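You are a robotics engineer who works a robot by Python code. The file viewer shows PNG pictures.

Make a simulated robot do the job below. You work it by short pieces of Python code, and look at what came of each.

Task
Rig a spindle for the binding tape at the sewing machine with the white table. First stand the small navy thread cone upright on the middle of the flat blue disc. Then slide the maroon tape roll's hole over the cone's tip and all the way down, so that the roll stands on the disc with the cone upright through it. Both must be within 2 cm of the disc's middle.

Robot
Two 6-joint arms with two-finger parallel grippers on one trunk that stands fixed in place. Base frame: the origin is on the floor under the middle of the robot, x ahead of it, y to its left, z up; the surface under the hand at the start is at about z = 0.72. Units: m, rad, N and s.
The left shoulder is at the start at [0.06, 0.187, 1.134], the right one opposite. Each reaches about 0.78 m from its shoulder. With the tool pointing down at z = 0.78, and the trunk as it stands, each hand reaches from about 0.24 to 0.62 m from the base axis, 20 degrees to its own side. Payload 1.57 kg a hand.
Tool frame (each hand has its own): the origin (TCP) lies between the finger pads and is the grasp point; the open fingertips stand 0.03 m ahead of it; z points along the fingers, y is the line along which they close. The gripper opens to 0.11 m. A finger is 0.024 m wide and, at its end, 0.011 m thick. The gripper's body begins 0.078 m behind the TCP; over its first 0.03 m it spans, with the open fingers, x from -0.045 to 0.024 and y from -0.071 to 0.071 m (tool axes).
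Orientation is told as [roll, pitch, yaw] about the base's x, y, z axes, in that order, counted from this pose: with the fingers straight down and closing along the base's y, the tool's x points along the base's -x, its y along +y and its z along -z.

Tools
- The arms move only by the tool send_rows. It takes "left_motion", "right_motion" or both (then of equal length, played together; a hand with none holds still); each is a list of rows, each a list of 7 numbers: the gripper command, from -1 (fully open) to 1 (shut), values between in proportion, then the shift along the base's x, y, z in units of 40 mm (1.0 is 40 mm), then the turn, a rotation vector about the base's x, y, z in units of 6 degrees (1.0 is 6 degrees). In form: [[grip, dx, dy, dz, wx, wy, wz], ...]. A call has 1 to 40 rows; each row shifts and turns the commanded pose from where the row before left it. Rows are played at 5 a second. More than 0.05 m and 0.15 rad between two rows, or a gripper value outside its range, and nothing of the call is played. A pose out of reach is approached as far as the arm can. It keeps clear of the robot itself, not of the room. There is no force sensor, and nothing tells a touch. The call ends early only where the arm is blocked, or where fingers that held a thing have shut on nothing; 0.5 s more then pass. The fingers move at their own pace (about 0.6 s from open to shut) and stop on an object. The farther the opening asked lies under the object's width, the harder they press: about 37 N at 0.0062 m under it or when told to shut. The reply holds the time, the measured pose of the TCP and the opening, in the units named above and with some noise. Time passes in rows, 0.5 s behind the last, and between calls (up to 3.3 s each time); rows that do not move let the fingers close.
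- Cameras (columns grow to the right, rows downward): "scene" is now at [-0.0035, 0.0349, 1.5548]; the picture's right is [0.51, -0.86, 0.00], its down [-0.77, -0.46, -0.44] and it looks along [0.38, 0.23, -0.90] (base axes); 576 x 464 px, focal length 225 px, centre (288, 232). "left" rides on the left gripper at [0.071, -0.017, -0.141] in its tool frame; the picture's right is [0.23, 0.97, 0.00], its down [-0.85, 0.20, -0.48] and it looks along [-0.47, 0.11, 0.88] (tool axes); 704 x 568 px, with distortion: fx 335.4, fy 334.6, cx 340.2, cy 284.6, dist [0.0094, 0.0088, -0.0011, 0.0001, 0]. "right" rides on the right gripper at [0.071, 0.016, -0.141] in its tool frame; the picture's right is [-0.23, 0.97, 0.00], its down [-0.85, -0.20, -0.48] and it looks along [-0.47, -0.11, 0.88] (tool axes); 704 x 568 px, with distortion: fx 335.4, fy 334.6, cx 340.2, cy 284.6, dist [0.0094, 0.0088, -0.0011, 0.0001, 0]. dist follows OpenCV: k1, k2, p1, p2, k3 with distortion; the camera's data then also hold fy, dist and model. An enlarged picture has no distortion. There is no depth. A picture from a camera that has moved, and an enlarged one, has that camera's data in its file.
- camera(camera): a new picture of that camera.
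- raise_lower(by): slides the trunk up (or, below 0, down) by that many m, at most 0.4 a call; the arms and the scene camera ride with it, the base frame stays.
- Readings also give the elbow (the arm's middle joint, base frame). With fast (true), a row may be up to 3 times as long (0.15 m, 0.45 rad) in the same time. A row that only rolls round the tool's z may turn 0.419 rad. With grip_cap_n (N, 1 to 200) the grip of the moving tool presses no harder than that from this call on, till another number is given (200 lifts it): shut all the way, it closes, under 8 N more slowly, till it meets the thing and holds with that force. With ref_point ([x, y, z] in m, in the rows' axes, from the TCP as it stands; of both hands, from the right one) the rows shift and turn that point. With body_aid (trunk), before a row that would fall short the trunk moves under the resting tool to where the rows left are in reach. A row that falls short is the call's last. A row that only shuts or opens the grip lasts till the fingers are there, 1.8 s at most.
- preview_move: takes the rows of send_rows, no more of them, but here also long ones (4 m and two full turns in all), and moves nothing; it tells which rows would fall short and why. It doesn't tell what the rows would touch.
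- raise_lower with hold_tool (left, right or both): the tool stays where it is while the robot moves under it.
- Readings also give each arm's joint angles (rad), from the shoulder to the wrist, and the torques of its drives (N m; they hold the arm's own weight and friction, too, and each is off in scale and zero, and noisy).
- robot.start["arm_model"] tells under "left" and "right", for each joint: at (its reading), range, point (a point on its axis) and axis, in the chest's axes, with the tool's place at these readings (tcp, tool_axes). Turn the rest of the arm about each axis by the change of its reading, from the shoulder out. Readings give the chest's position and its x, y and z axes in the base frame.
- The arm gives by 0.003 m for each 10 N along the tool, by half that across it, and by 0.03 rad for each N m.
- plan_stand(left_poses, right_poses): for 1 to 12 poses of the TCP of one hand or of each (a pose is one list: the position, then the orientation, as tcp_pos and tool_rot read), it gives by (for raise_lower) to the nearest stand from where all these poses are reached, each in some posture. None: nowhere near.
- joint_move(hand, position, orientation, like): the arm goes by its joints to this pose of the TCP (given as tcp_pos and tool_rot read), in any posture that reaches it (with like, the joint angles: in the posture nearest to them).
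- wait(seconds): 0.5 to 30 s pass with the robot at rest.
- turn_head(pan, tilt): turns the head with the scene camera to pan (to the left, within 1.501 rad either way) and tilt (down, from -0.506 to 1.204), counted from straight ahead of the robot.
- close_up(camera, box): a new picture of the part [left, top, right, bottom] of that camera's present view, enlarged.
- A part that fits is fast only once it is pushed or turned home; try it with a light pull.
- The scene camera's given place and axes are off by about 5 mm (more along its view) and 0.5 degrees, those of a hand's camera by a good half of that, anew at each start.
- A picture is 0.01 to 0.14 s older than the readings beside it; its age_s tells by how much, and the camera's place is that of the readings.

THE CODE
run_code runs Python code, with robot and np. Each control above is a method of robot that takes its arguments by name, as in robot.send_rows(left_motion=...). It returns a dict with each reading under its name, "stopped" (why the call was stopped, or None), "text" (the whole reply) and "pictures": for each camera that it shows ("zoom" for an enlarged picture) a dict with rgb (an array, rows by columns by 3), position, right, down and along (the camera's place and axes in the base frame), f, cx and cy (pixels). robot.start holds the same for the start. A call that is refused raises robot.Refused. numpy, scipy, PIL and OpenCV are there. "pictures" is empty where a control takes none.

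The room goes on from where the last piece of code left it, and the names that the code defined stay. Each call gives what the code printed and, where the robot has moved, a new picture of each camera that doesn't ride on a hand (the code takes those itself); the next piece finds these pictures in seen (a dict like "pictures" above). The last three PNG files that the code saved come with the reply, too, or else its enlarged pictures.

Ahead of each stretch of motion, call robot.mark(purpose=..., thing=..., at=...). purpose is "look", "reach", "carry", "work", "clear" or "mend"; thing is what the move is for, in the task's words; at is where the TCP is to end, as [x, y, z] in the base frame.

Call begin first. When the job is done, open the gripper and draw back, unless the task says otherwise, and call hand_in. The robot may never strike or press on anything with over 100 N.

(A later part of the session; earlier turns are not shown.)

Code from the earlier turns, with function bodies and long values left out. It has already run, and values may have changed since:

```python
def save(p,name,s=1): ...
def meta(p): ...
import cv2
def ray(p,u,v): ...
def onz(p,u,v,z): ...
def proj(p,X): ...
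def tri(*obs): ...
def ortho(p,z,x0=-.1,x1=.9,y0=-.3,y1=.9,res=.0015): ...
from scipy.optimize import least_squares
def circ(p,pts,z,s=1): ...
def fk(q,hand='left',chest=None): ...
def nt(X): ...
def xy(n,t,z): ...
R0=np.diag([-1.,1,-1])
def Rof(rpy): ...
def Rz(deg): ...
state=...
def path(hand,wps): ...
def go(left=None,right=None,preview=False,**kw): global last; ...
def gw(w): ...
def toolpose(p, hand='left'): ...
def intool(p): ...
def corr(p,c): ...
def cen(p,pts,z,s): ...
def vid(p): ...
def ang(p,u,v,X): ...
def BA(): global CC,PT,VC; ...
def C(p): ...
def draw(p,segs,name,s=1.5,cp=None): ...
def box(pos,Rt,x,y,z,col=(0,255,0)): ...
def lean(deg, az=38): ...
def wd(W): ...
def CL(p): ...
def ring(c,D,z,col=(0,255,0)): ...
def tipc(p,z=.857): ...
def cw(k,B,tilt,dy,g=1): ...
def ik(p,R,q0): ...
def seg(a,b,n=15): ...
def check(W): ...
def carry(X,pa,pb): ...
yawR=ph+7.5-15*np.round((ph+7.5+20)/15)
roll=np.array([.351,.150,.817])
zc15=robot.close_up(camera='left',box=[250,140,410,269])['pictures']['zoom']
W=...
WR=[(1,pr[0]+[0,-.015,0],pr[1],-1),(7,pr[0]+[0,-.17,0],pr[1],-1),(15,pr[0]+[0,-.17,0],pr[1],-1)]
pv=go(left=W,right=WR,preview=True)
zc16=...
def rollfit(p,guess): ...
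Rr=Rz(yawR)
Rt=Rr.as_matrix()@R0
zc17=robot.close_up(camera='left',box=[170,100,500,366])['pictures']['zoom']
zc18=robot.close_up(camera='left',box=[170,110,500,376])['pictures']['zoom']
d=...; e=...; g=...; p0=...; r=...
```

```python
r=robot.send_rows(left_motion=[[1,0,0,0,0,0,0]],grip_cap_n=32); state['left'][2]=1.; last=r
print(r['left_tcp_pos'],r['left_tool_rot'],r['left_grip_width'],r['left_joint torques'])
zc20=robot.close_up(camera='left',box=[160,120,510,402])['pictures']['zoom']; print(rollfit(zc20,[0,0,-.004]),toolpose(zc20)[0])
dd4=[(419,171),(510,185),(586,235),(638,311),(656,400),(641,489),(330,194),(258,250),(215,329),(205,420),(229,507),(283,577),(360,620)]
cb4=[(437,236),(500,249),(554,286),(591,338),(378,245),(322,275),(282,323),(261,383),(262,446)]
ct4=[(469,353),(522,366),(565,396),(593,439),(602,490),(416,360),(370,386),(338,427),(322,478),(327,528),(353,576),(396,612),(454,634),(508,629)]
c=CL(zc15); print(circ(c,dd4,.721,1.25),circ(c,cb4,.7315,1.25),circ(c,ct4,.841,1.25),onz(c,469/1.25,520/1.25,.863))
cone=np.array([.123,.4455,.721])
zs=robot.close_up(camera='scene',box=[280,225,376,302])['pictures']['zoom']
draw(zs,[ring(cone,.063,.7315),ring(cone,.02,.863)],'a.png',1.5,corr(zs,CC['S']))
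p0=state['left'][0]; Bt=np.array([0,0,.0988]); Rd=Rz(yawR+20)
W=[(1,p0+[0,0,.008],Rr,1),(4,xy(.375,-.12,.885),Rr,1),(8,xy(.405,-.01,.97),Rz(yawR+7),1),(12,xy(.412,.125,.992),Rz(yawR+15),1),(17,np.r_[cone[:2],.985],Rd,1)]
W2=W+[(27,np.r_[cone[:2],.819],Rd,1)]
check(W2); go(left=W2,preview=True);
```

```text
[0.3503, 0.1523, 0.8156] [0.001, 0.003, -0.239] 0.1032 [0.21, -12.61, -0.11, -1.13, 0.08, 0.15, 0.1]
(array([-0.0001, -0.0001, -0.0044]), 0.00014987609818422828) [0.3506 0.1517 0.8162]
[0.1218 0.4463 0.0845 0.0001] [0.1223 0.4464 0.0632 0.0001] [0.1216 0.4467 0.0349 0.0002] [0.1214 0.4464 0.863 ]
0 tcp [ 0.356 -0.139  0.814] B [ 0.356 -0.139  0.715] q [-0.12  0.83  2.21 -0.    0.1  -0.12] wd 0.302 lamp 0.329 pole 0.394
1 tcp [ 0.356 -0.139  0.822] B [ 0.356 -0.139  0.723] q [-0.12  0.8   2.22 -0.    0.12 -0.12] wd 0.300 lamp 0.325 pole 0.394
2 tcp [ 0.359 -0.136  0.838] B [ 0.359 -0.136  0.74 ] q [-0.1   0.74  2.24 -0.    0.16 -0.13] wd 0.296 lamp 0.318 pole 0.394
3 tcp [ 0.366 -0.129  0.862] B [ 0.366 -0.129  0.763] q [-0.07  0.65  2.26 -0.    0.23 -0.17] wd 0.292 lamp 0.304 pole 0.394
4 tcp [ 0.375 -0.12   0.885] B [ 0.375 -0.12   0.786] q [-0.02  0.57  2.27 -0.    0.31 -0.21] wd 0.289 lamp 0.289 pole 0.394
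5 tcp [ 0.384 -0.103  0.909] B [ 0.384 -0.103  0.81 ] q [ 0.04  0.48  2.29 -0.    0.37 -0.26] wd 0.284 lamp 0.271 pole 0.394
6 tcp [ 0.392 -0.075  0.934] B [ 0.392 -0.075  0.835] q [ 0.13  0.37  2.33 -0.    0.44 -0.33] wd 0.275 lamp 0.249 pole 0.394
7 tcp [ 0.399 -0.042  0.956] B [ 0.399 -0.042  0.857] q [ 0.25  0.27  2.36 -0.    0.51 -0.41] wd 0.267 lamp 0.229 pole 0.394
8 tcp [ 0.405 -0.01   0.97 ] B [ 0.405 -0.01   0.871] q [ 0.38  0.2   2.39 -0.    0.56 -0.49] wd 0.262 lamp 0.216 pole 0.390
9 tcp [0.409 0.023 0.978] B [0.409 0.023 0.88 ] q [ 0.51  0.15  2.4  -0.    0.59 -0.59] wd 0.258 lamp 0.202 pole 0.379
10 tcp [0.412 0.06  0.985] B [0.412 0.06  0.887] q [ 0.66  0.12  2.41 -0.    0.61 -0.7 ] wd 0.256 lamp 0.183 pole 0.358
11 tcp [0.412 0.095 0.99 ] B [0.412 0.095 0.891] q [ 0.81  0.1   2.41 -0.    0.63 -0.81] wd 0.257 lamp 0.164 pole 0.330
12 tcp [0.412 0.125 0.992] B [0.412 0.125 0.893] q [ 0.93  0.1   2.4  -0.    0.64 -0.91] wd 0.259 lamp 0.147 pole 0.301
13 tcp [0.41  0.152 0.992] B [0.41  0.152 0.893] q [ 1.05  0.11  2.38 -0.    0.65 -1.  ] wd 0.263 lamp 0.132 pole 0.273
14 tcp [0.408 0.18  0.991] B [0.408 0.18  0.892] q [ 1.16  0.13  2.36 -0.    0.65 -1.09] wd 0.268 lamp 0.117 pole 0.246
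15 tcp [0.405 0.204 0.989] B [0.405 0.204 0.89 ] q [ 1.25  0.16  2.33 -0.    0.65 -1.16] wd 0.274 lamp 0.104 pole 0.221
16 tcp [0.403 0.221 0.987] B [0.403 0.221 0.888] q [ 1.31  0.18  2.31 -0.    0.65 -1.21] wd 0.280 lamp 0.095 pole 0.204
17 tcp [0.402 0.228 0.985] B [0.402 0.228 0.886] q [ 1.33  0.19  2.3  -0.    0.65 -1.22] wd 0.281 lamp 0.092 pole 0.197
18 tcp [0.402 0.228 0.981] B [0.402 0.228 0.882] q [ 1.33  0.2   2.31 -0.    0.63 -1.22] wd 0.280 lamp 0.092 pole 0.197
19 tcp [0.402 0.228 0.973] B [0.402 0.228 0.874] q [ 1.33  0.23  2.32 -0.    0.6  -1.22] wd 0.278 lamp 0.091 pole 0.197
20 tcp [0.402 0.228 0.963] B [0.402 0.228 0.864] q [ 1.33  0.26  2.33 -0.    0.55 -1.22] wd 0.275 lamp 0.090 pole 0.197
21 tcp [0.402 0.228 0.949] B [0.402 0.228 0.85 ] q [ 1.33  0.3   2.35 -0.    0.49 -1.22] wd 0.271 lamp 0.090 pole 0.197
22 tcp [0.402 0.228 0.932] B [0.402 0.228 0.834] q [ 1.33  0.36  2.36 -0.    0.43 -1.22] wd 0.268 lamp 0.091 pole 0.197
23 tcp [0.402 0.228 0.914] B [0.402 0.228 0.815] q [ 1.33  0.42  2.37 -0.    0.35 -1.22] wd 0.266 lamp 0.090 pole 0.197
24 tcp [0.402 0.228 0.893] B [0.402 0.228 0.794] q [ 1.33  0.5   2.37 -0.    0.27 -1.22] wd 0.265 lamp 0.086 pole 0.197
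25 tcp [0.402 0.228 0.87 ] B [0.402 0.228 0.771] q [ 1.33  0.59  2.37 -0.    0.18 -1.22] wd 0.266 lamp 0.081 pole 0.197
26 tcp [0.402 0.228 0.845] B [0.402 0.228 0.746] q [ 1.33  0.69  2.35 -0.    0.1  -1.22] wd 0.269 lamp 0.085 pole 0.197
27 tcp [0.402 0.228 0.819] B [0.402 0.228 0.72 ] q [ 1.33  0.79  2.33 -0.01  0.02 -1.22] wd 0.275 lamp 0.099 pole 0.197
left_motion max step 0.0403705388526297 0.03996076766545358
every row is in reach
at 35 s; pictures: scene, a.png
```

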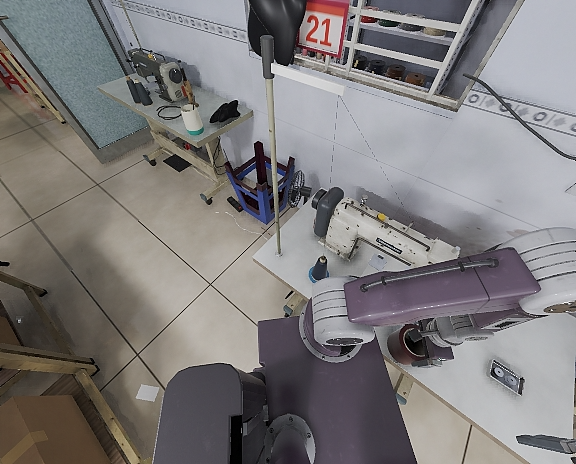

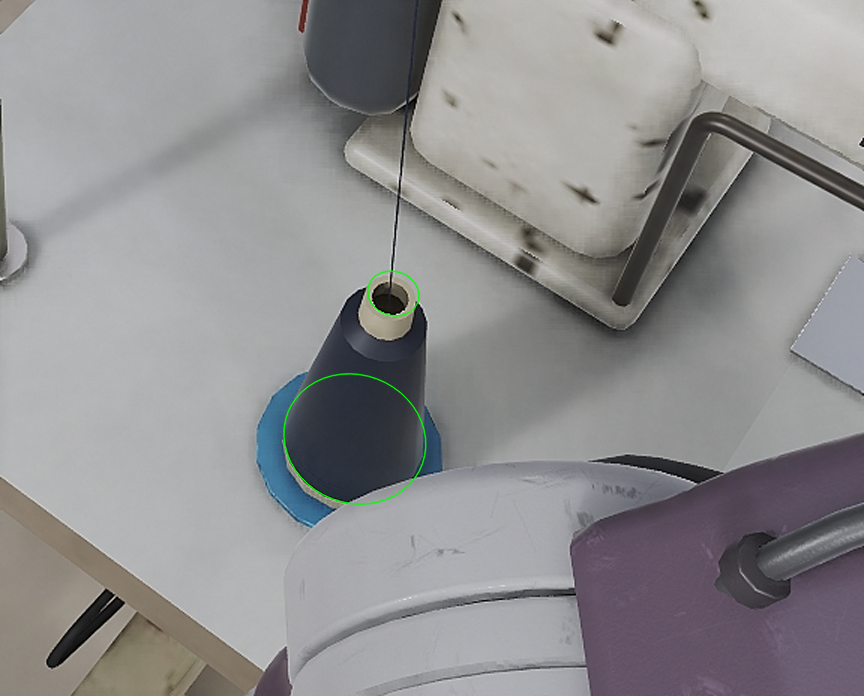

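```python
cone=np.array([.1222,.4463,.721])
robot.mark(purpose='carry',thing='maroon tape roll',at=[.1222,.4463,.985])
W=[(1,p0+[0,0,.008],Rr,1),(4,xy(.375,-.12,.885),Rr,1),(8,xy(.405,-.01,.97),Rr,1),(12,xy(.412,.125,.992),Rr,1),(18,np.r_[cone[:2]+[.001,.001],.985],Rr,1)]
pv=go(left=W,preview=True)
if 'every row' in pv['text']:
    go(left=W)
    pl21=robot.camera(camera='left')['pictures']['left']
    zc21=robot.close_up(camera='left',box=[160,80,510,362])['pictures']['zoom']; print(rollfit(zc21,[0,0,-.004]),toolpose(zc21)[0])
    draw(zc21,[ring(cone,.0845,.721),ring(cone,.063,.7315),ring(cone,.035,.841),ring(cone,.02,.863)],'a.png',1.5,CL(zc21))
    zs=robot.close_up(camera='scene',box=[260,180,410,301])['pictures']['zoom']; save(zs,'b.png',1.5)
```

```text
left_motion max step 0.0403705388526297 1.335314214247472e-66
every row is in reach
stopped None t 39.9 chest [0.001, 0.0011, 1.1346]
left cmd [0.1232 0.4473 0.985 ] [ 0.      0.     -0.2393] 
  is [0.1227, 0.4462, 0.9846] [0.0, -0.001, -0.24] 0.1032 
  q [1.337, 0.188, 0.0, 2.302, 0.0, 0.649, -1.576] 
  tau [0.54, -8.41, -0.05, -2.31, 0.17, 0.1, 0.03]
(array([-0.0001, -0.0001, -0.0045]), 0.00015165356823077653) [0.122  0.4463 0.9857]
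at 40 s; pictures: scene, a.png, b.png
```

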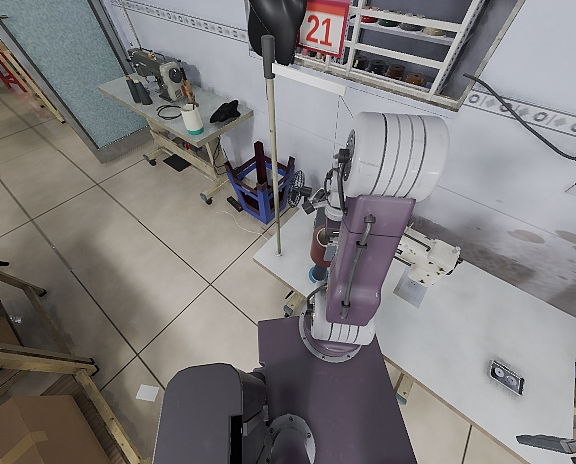

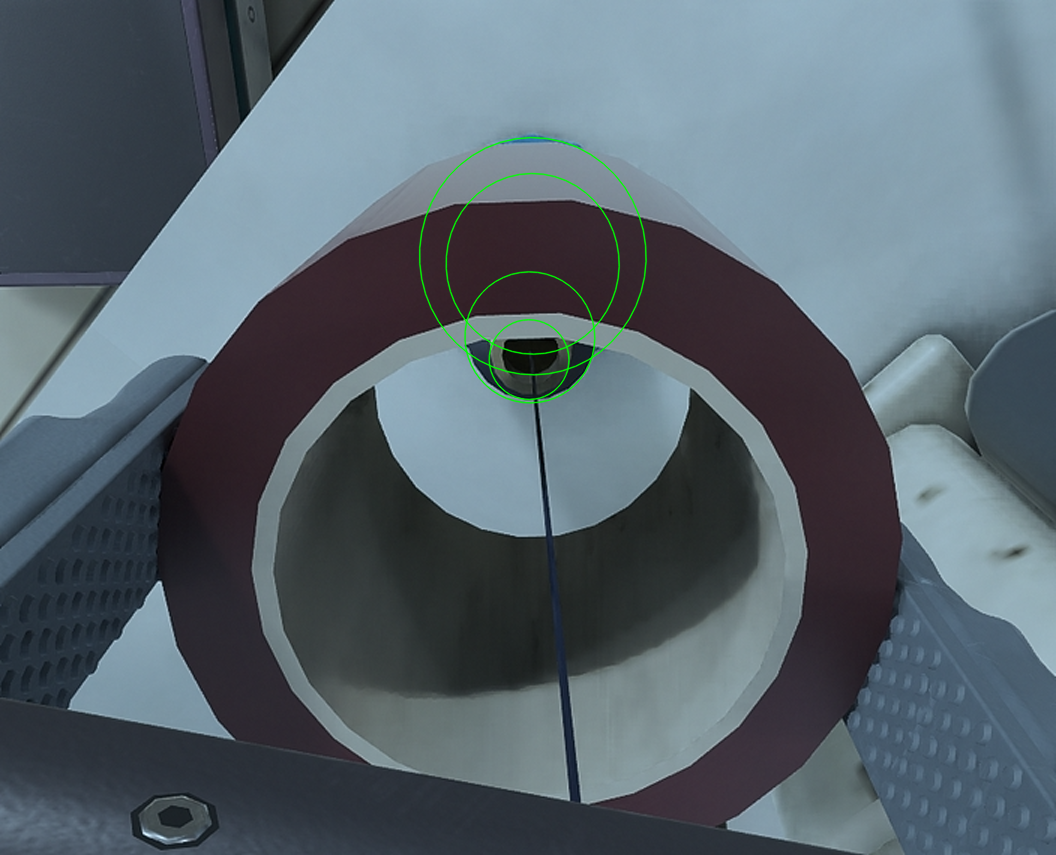

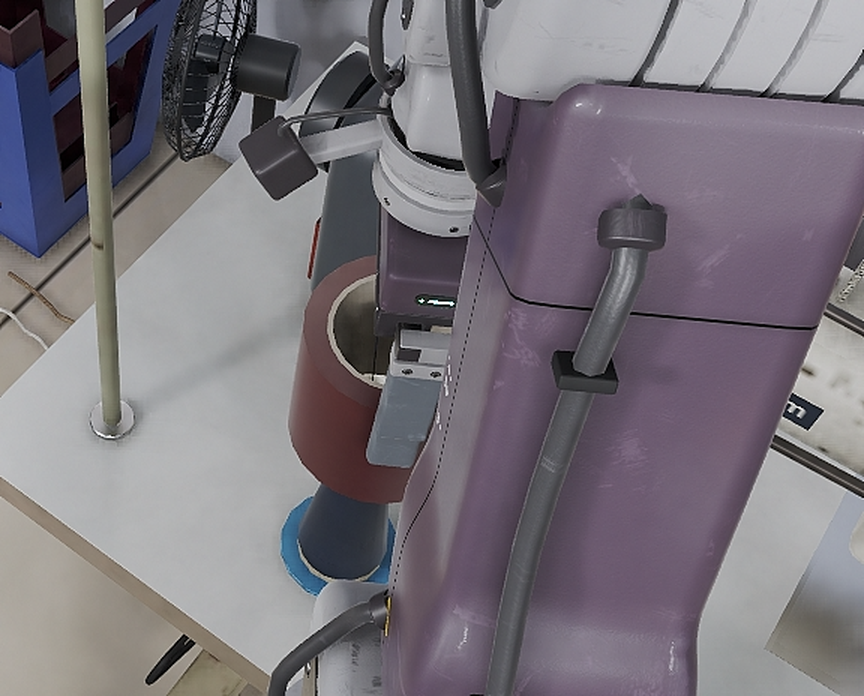

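```python
robot.mark(purpose='carry',thing='maroon tape roll',at=[.1222,.4463,.82])
r=robot.raise_lower(by=-0.10); last=r; print(r['text'])
for h in state: state[h][0]=state[h][0]+[0,0,-.10]
zc22=robot.close_up(camera='left',box=[160,100,510,382])['pictures']['zoom']; print(rollfit(zc22,[0,0,-.004])); tp,Rt=toolpose(zc22); print(tp,tp+Rt@Bt)
draw(zc22,[ring(cone,.0845,.721),ring(cone,.063,.7315),ring(cone,.035,.841),ring(cone,.02,.863),ring(tp+Rt@Bt,.072,(tp+Rt@Bt)[2],(255,0,0))],'a.png',1.5,CL(zc22))
zs=robot.close_up(camera='scene',box=[275,215,371,292])['pictures']['zoom']; save(zs,'b.png',1.5)
```

```text
time_s: 41.7
left_tcp_pos: [0.1217, 0.4464, 0.8859]
left_tool_rot: [0.0, -0.001, -0.24]
left_grip_width: 0.1032
left_joint angles: [1.337, 0.187, 0.0, 2.304, 0.0, 0.651, -1.576]
left_joint torques: [0.18, -8.39, 0.13, -2.62, 0.1, 0.05, 0.05]
left_elbow: [0.0783, 0.2702, 1.3072]
right_tcp_pos: [0.402, -0.1153, 0.8904]
right_tool_rot: [-0.002, 0.0, 0.0]
right_grip_width: 0.1097
right_joint angles: [-0.206, 0.412, 0.0, 1.92, -0.002, 0.81, 0.206]
right_joint torques: [-0.15, -8.95, -0.56, -4.18, -0.06, -0.1, -0.02]
right_elbow: [0.2015, -0.159, 1.284]
trunk travel left (down, up): [-0.562, 0.428]
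chest position: [0.0013, 0.0016, 1.0337]
chest axes: [[1.0, 0.0, -0.0003], [0.0, 1.0, -0.0011], [0.0003, 0.0011, 1.0]]
head pan, tilt: [1.452, 0.949]
(array([-0.0002, -0.0001, -0.0045]), 0.00015181162874876308)
[0.1234 0.4462 0.8855] [0.1235 0.4463 0.7867]
at 42 s; pictures: scene, a.png, b.png
```

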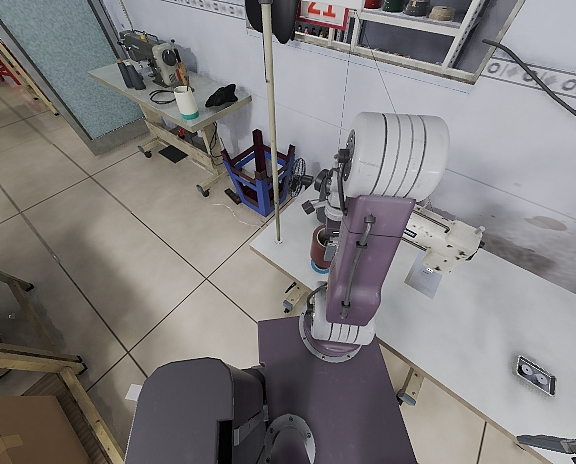

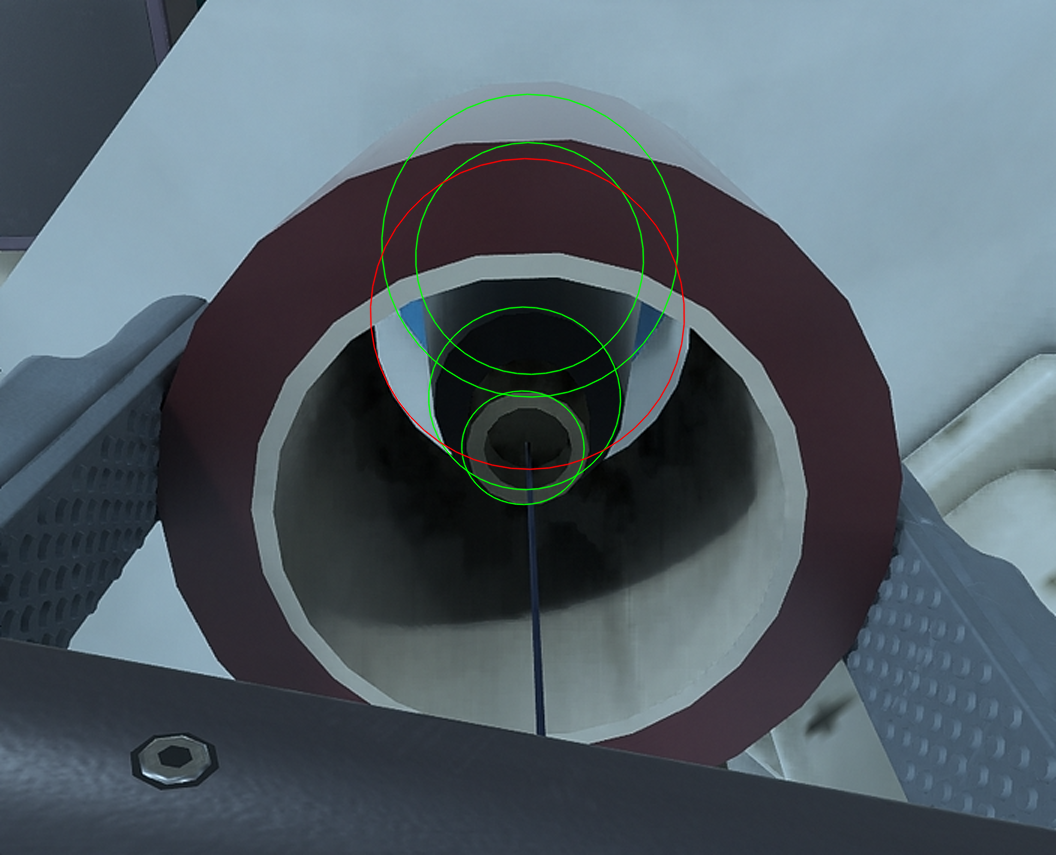

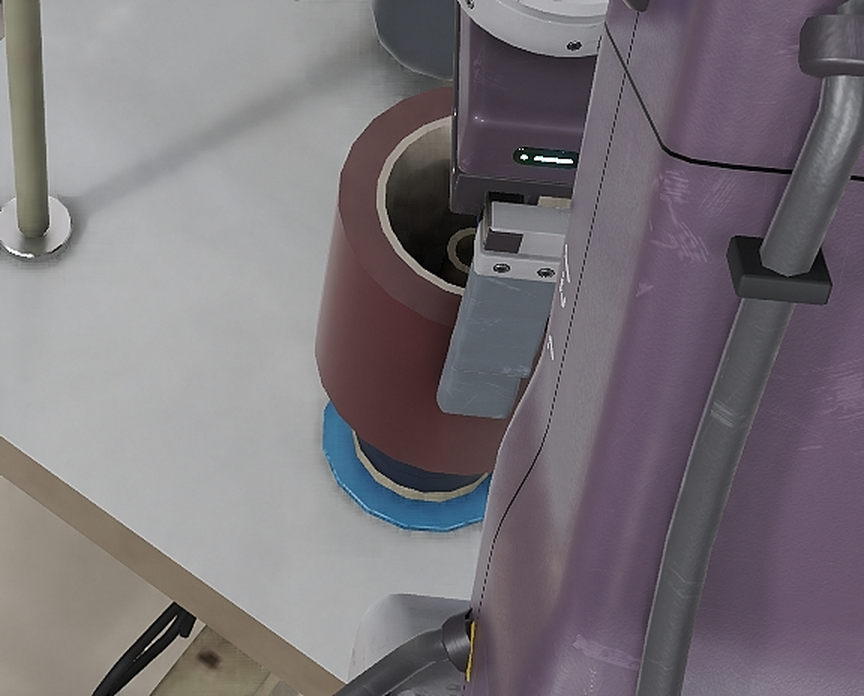

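```python
p0=state['left'][0]; pe=np.r_[p0[:2]+[-.001,.0005],.8175]
r=go(left=[(4,pe+[0,0,.018],Rr,1),(9,pe,Rr,1)])
zc23=robot.close_up(camera='left',box=[160,110,510,392])['pictures']['zoom']; print(rollfit(zc23,[0,0,-.004])); tp,Rt=toolpose(zc23); print(tp,tp+Rt@Bt)
draw(zc23,[ring(cone,.035,.841),ring(cone,.02,.863)],'a.png',1.5,CL(zc23))
zs=robot.close_up(camera='scene',box=[275,215,371,292])['pictures']['zoom']; save(zs,'b.png',1.5)
```

```text
stopped None t 43.6 chest [0.0014, 0.0013, 1.0337]
left cmd [0.1222 0.4478 0.8175] [ 0.      0.     -0.2393] 
  is [0.1193, 0.4462, 0.8188] [0.002, 0.001, -0.24] 0.1032 
  q [1.342, 0.4, 0.0, 2.372, -0.005, 0.368, -1.576] 
  tau [-0.04, -8.37, 0.0, -1.73, 0.03, 0.19, 0.08]
(array([-0.0002, -0.0001, -0.0045]), 0.0001562062418489739)
[0.1213 0.4452 0.8186] [0.1212 0.4455 0.7198]
at 44 s; pictures: scene, a.png, b.png
```

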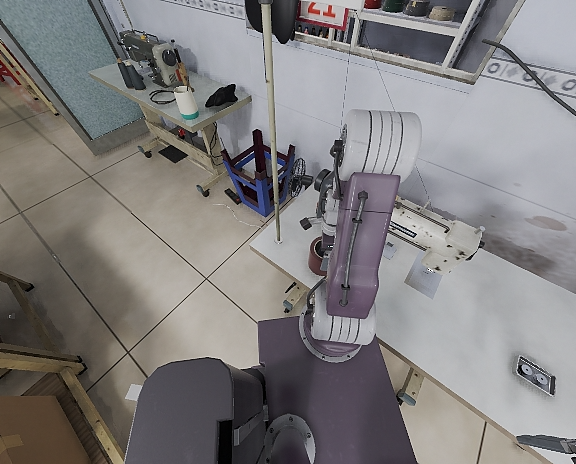

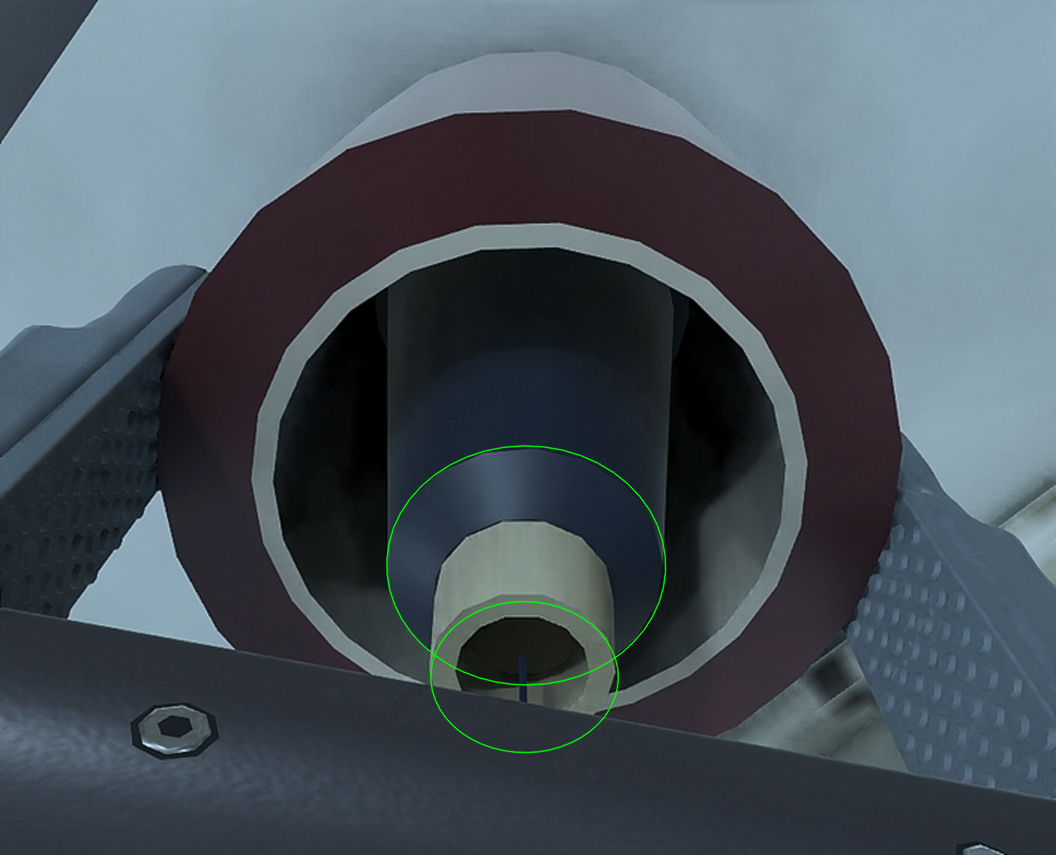

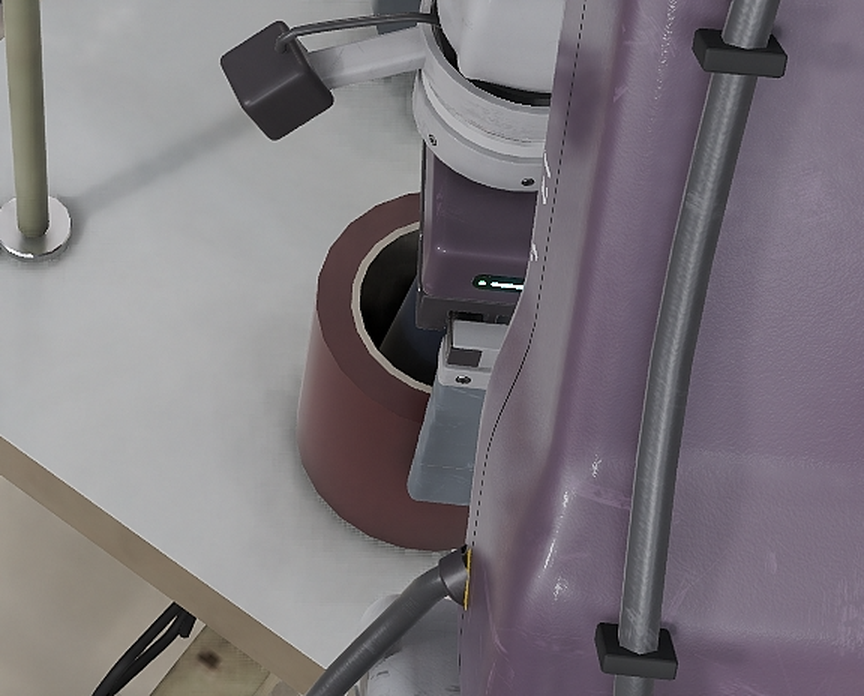

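```python
p0=state['left'][0]; pend=xy(.425,.03,.98)
robot.mark(purpose='clear',thing='maroon tape roll',at=list(map(float,pend)))
r=go(left=[(1,p0,Rr,-1)])
zc24=robot.close_up(camera='left',box=[160,110,510,392])['pictures']['zoom']; g,e=rollfit(zc24,[0,0,-.004]); print(g,e); save(zc24,'a.png',1.3)
if r['left_grip_width']>.109 and abs(g[1])<.0018 and abs(g[2]+.0045)<.004:
    W=[(1,p0+[0,0,.007],Rr,-1),(4,p0+[0,0,.05],Rr,-1),(6,p0+[0,0,.105],Rr,-1),(9,xy(.415,.15,.965),Rr,-1),(14,pend,Rr,-1)]
    pv=go(left=W,preview=True)
    if 'every row' in pv['text']:
        go(left=W)
        zs=robot.close_up(camera='scene',box=[275,205,371,282])['pictures']['zoom']; save(zs,'b.png',1.5)
        dS=np.array([.1212,.4455])
        draw(zs,[ring(dS,.1045,.72),ring(dS,.1045,.821),ring(dS,.02,.861)],'c.png',1.5,corr(zs,CC['S']))
```

```text
stopped None t 44.4 chest [0.0013, 0.0015, 1.0336]
left cmd [0.1222 0.4478 0.8175] [ 0.      0.     -0.2393] 
  is [0.1202, 0.4454, 0.8172] [0.0, 0.001, -0.24] 0.11 
  q [1.34, 0.407, 0.0, 2.37, -0.005, 0.365, -1.574] 
  tau [0.04, -10.37, 0.06, -1.5, 0.13, 0.07, 0.08]
[ 0.     -0.0006 -0.0064] 0.00015162432294908365
left_motion max step 0.03661791784174467 2.855184566980106e-116
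every row is in reach
stopped None t 48.2 chest [0.0003, -0.0006, 1.0349]
left cmd [0.2793 0.3217 0.98  ] [ 0.      0.     -0.2393] 
  is [0.2773, 0.3205, 0.98] [0.002, 0.001, -0.24] 0.11 
  q [0.546, -0.049, 0.0, 2.147, -0.003, 1.044, -0.784] 
  tau [0.42, -6.07, 0.1, -3.35, 0.11, 0.09, 0.03]
at 48 s; pictures: scene, a.png, b.png, c.png
```

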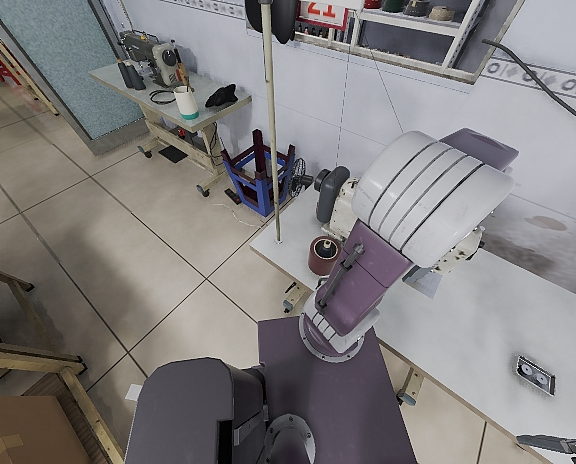

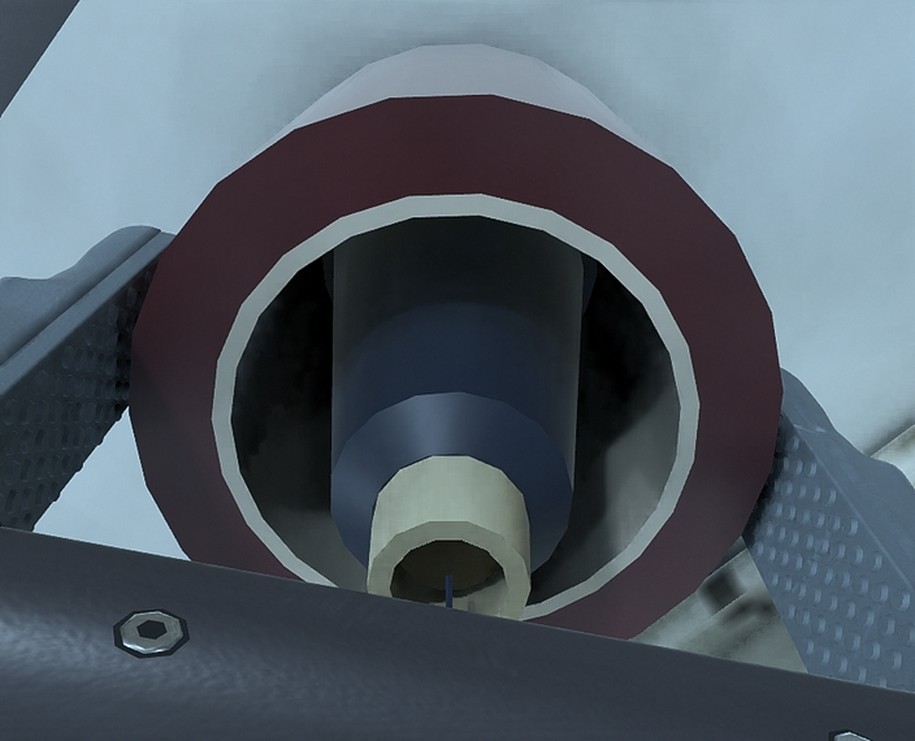

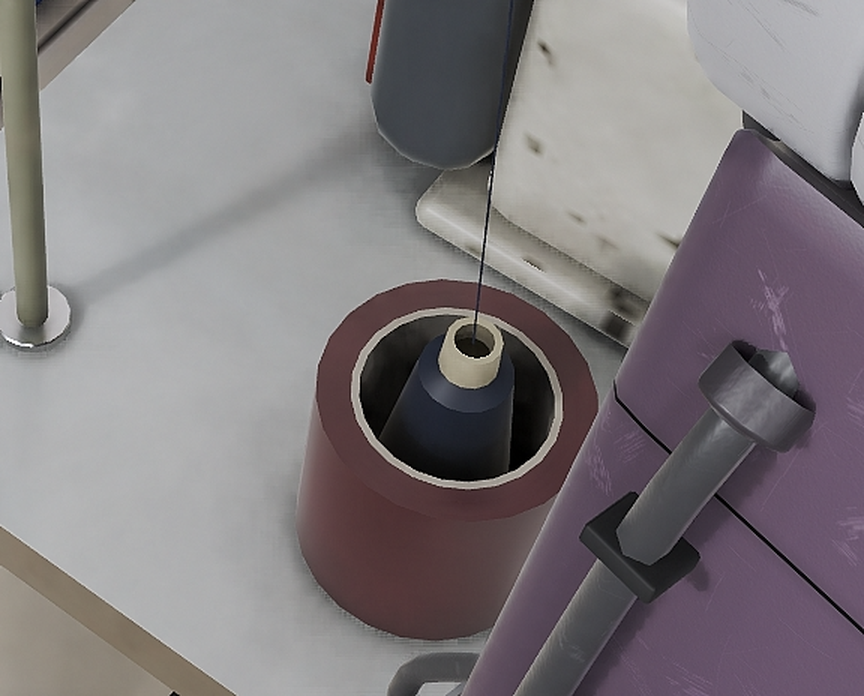

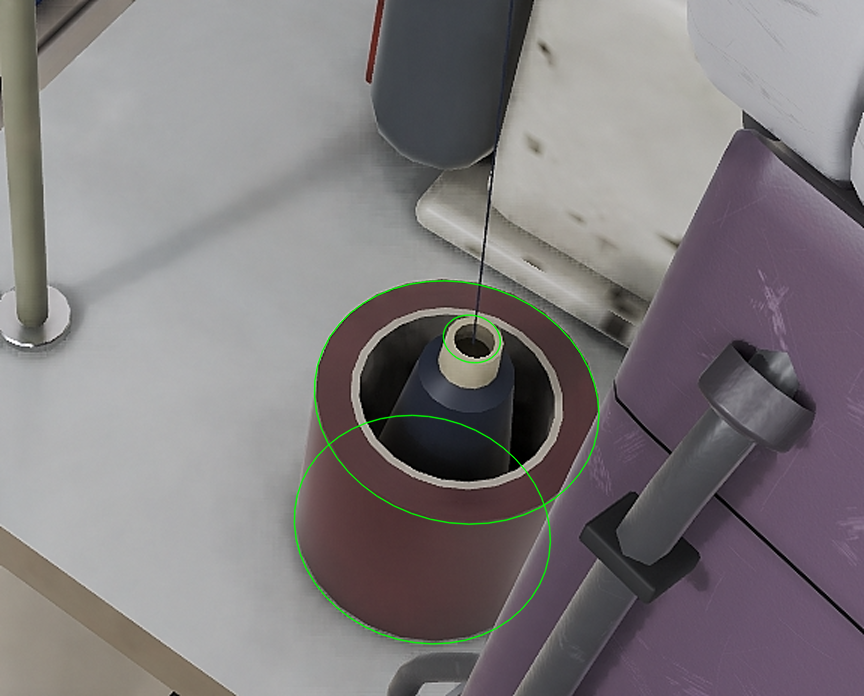

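Request:
hand_in()

```text
Handed in.
```

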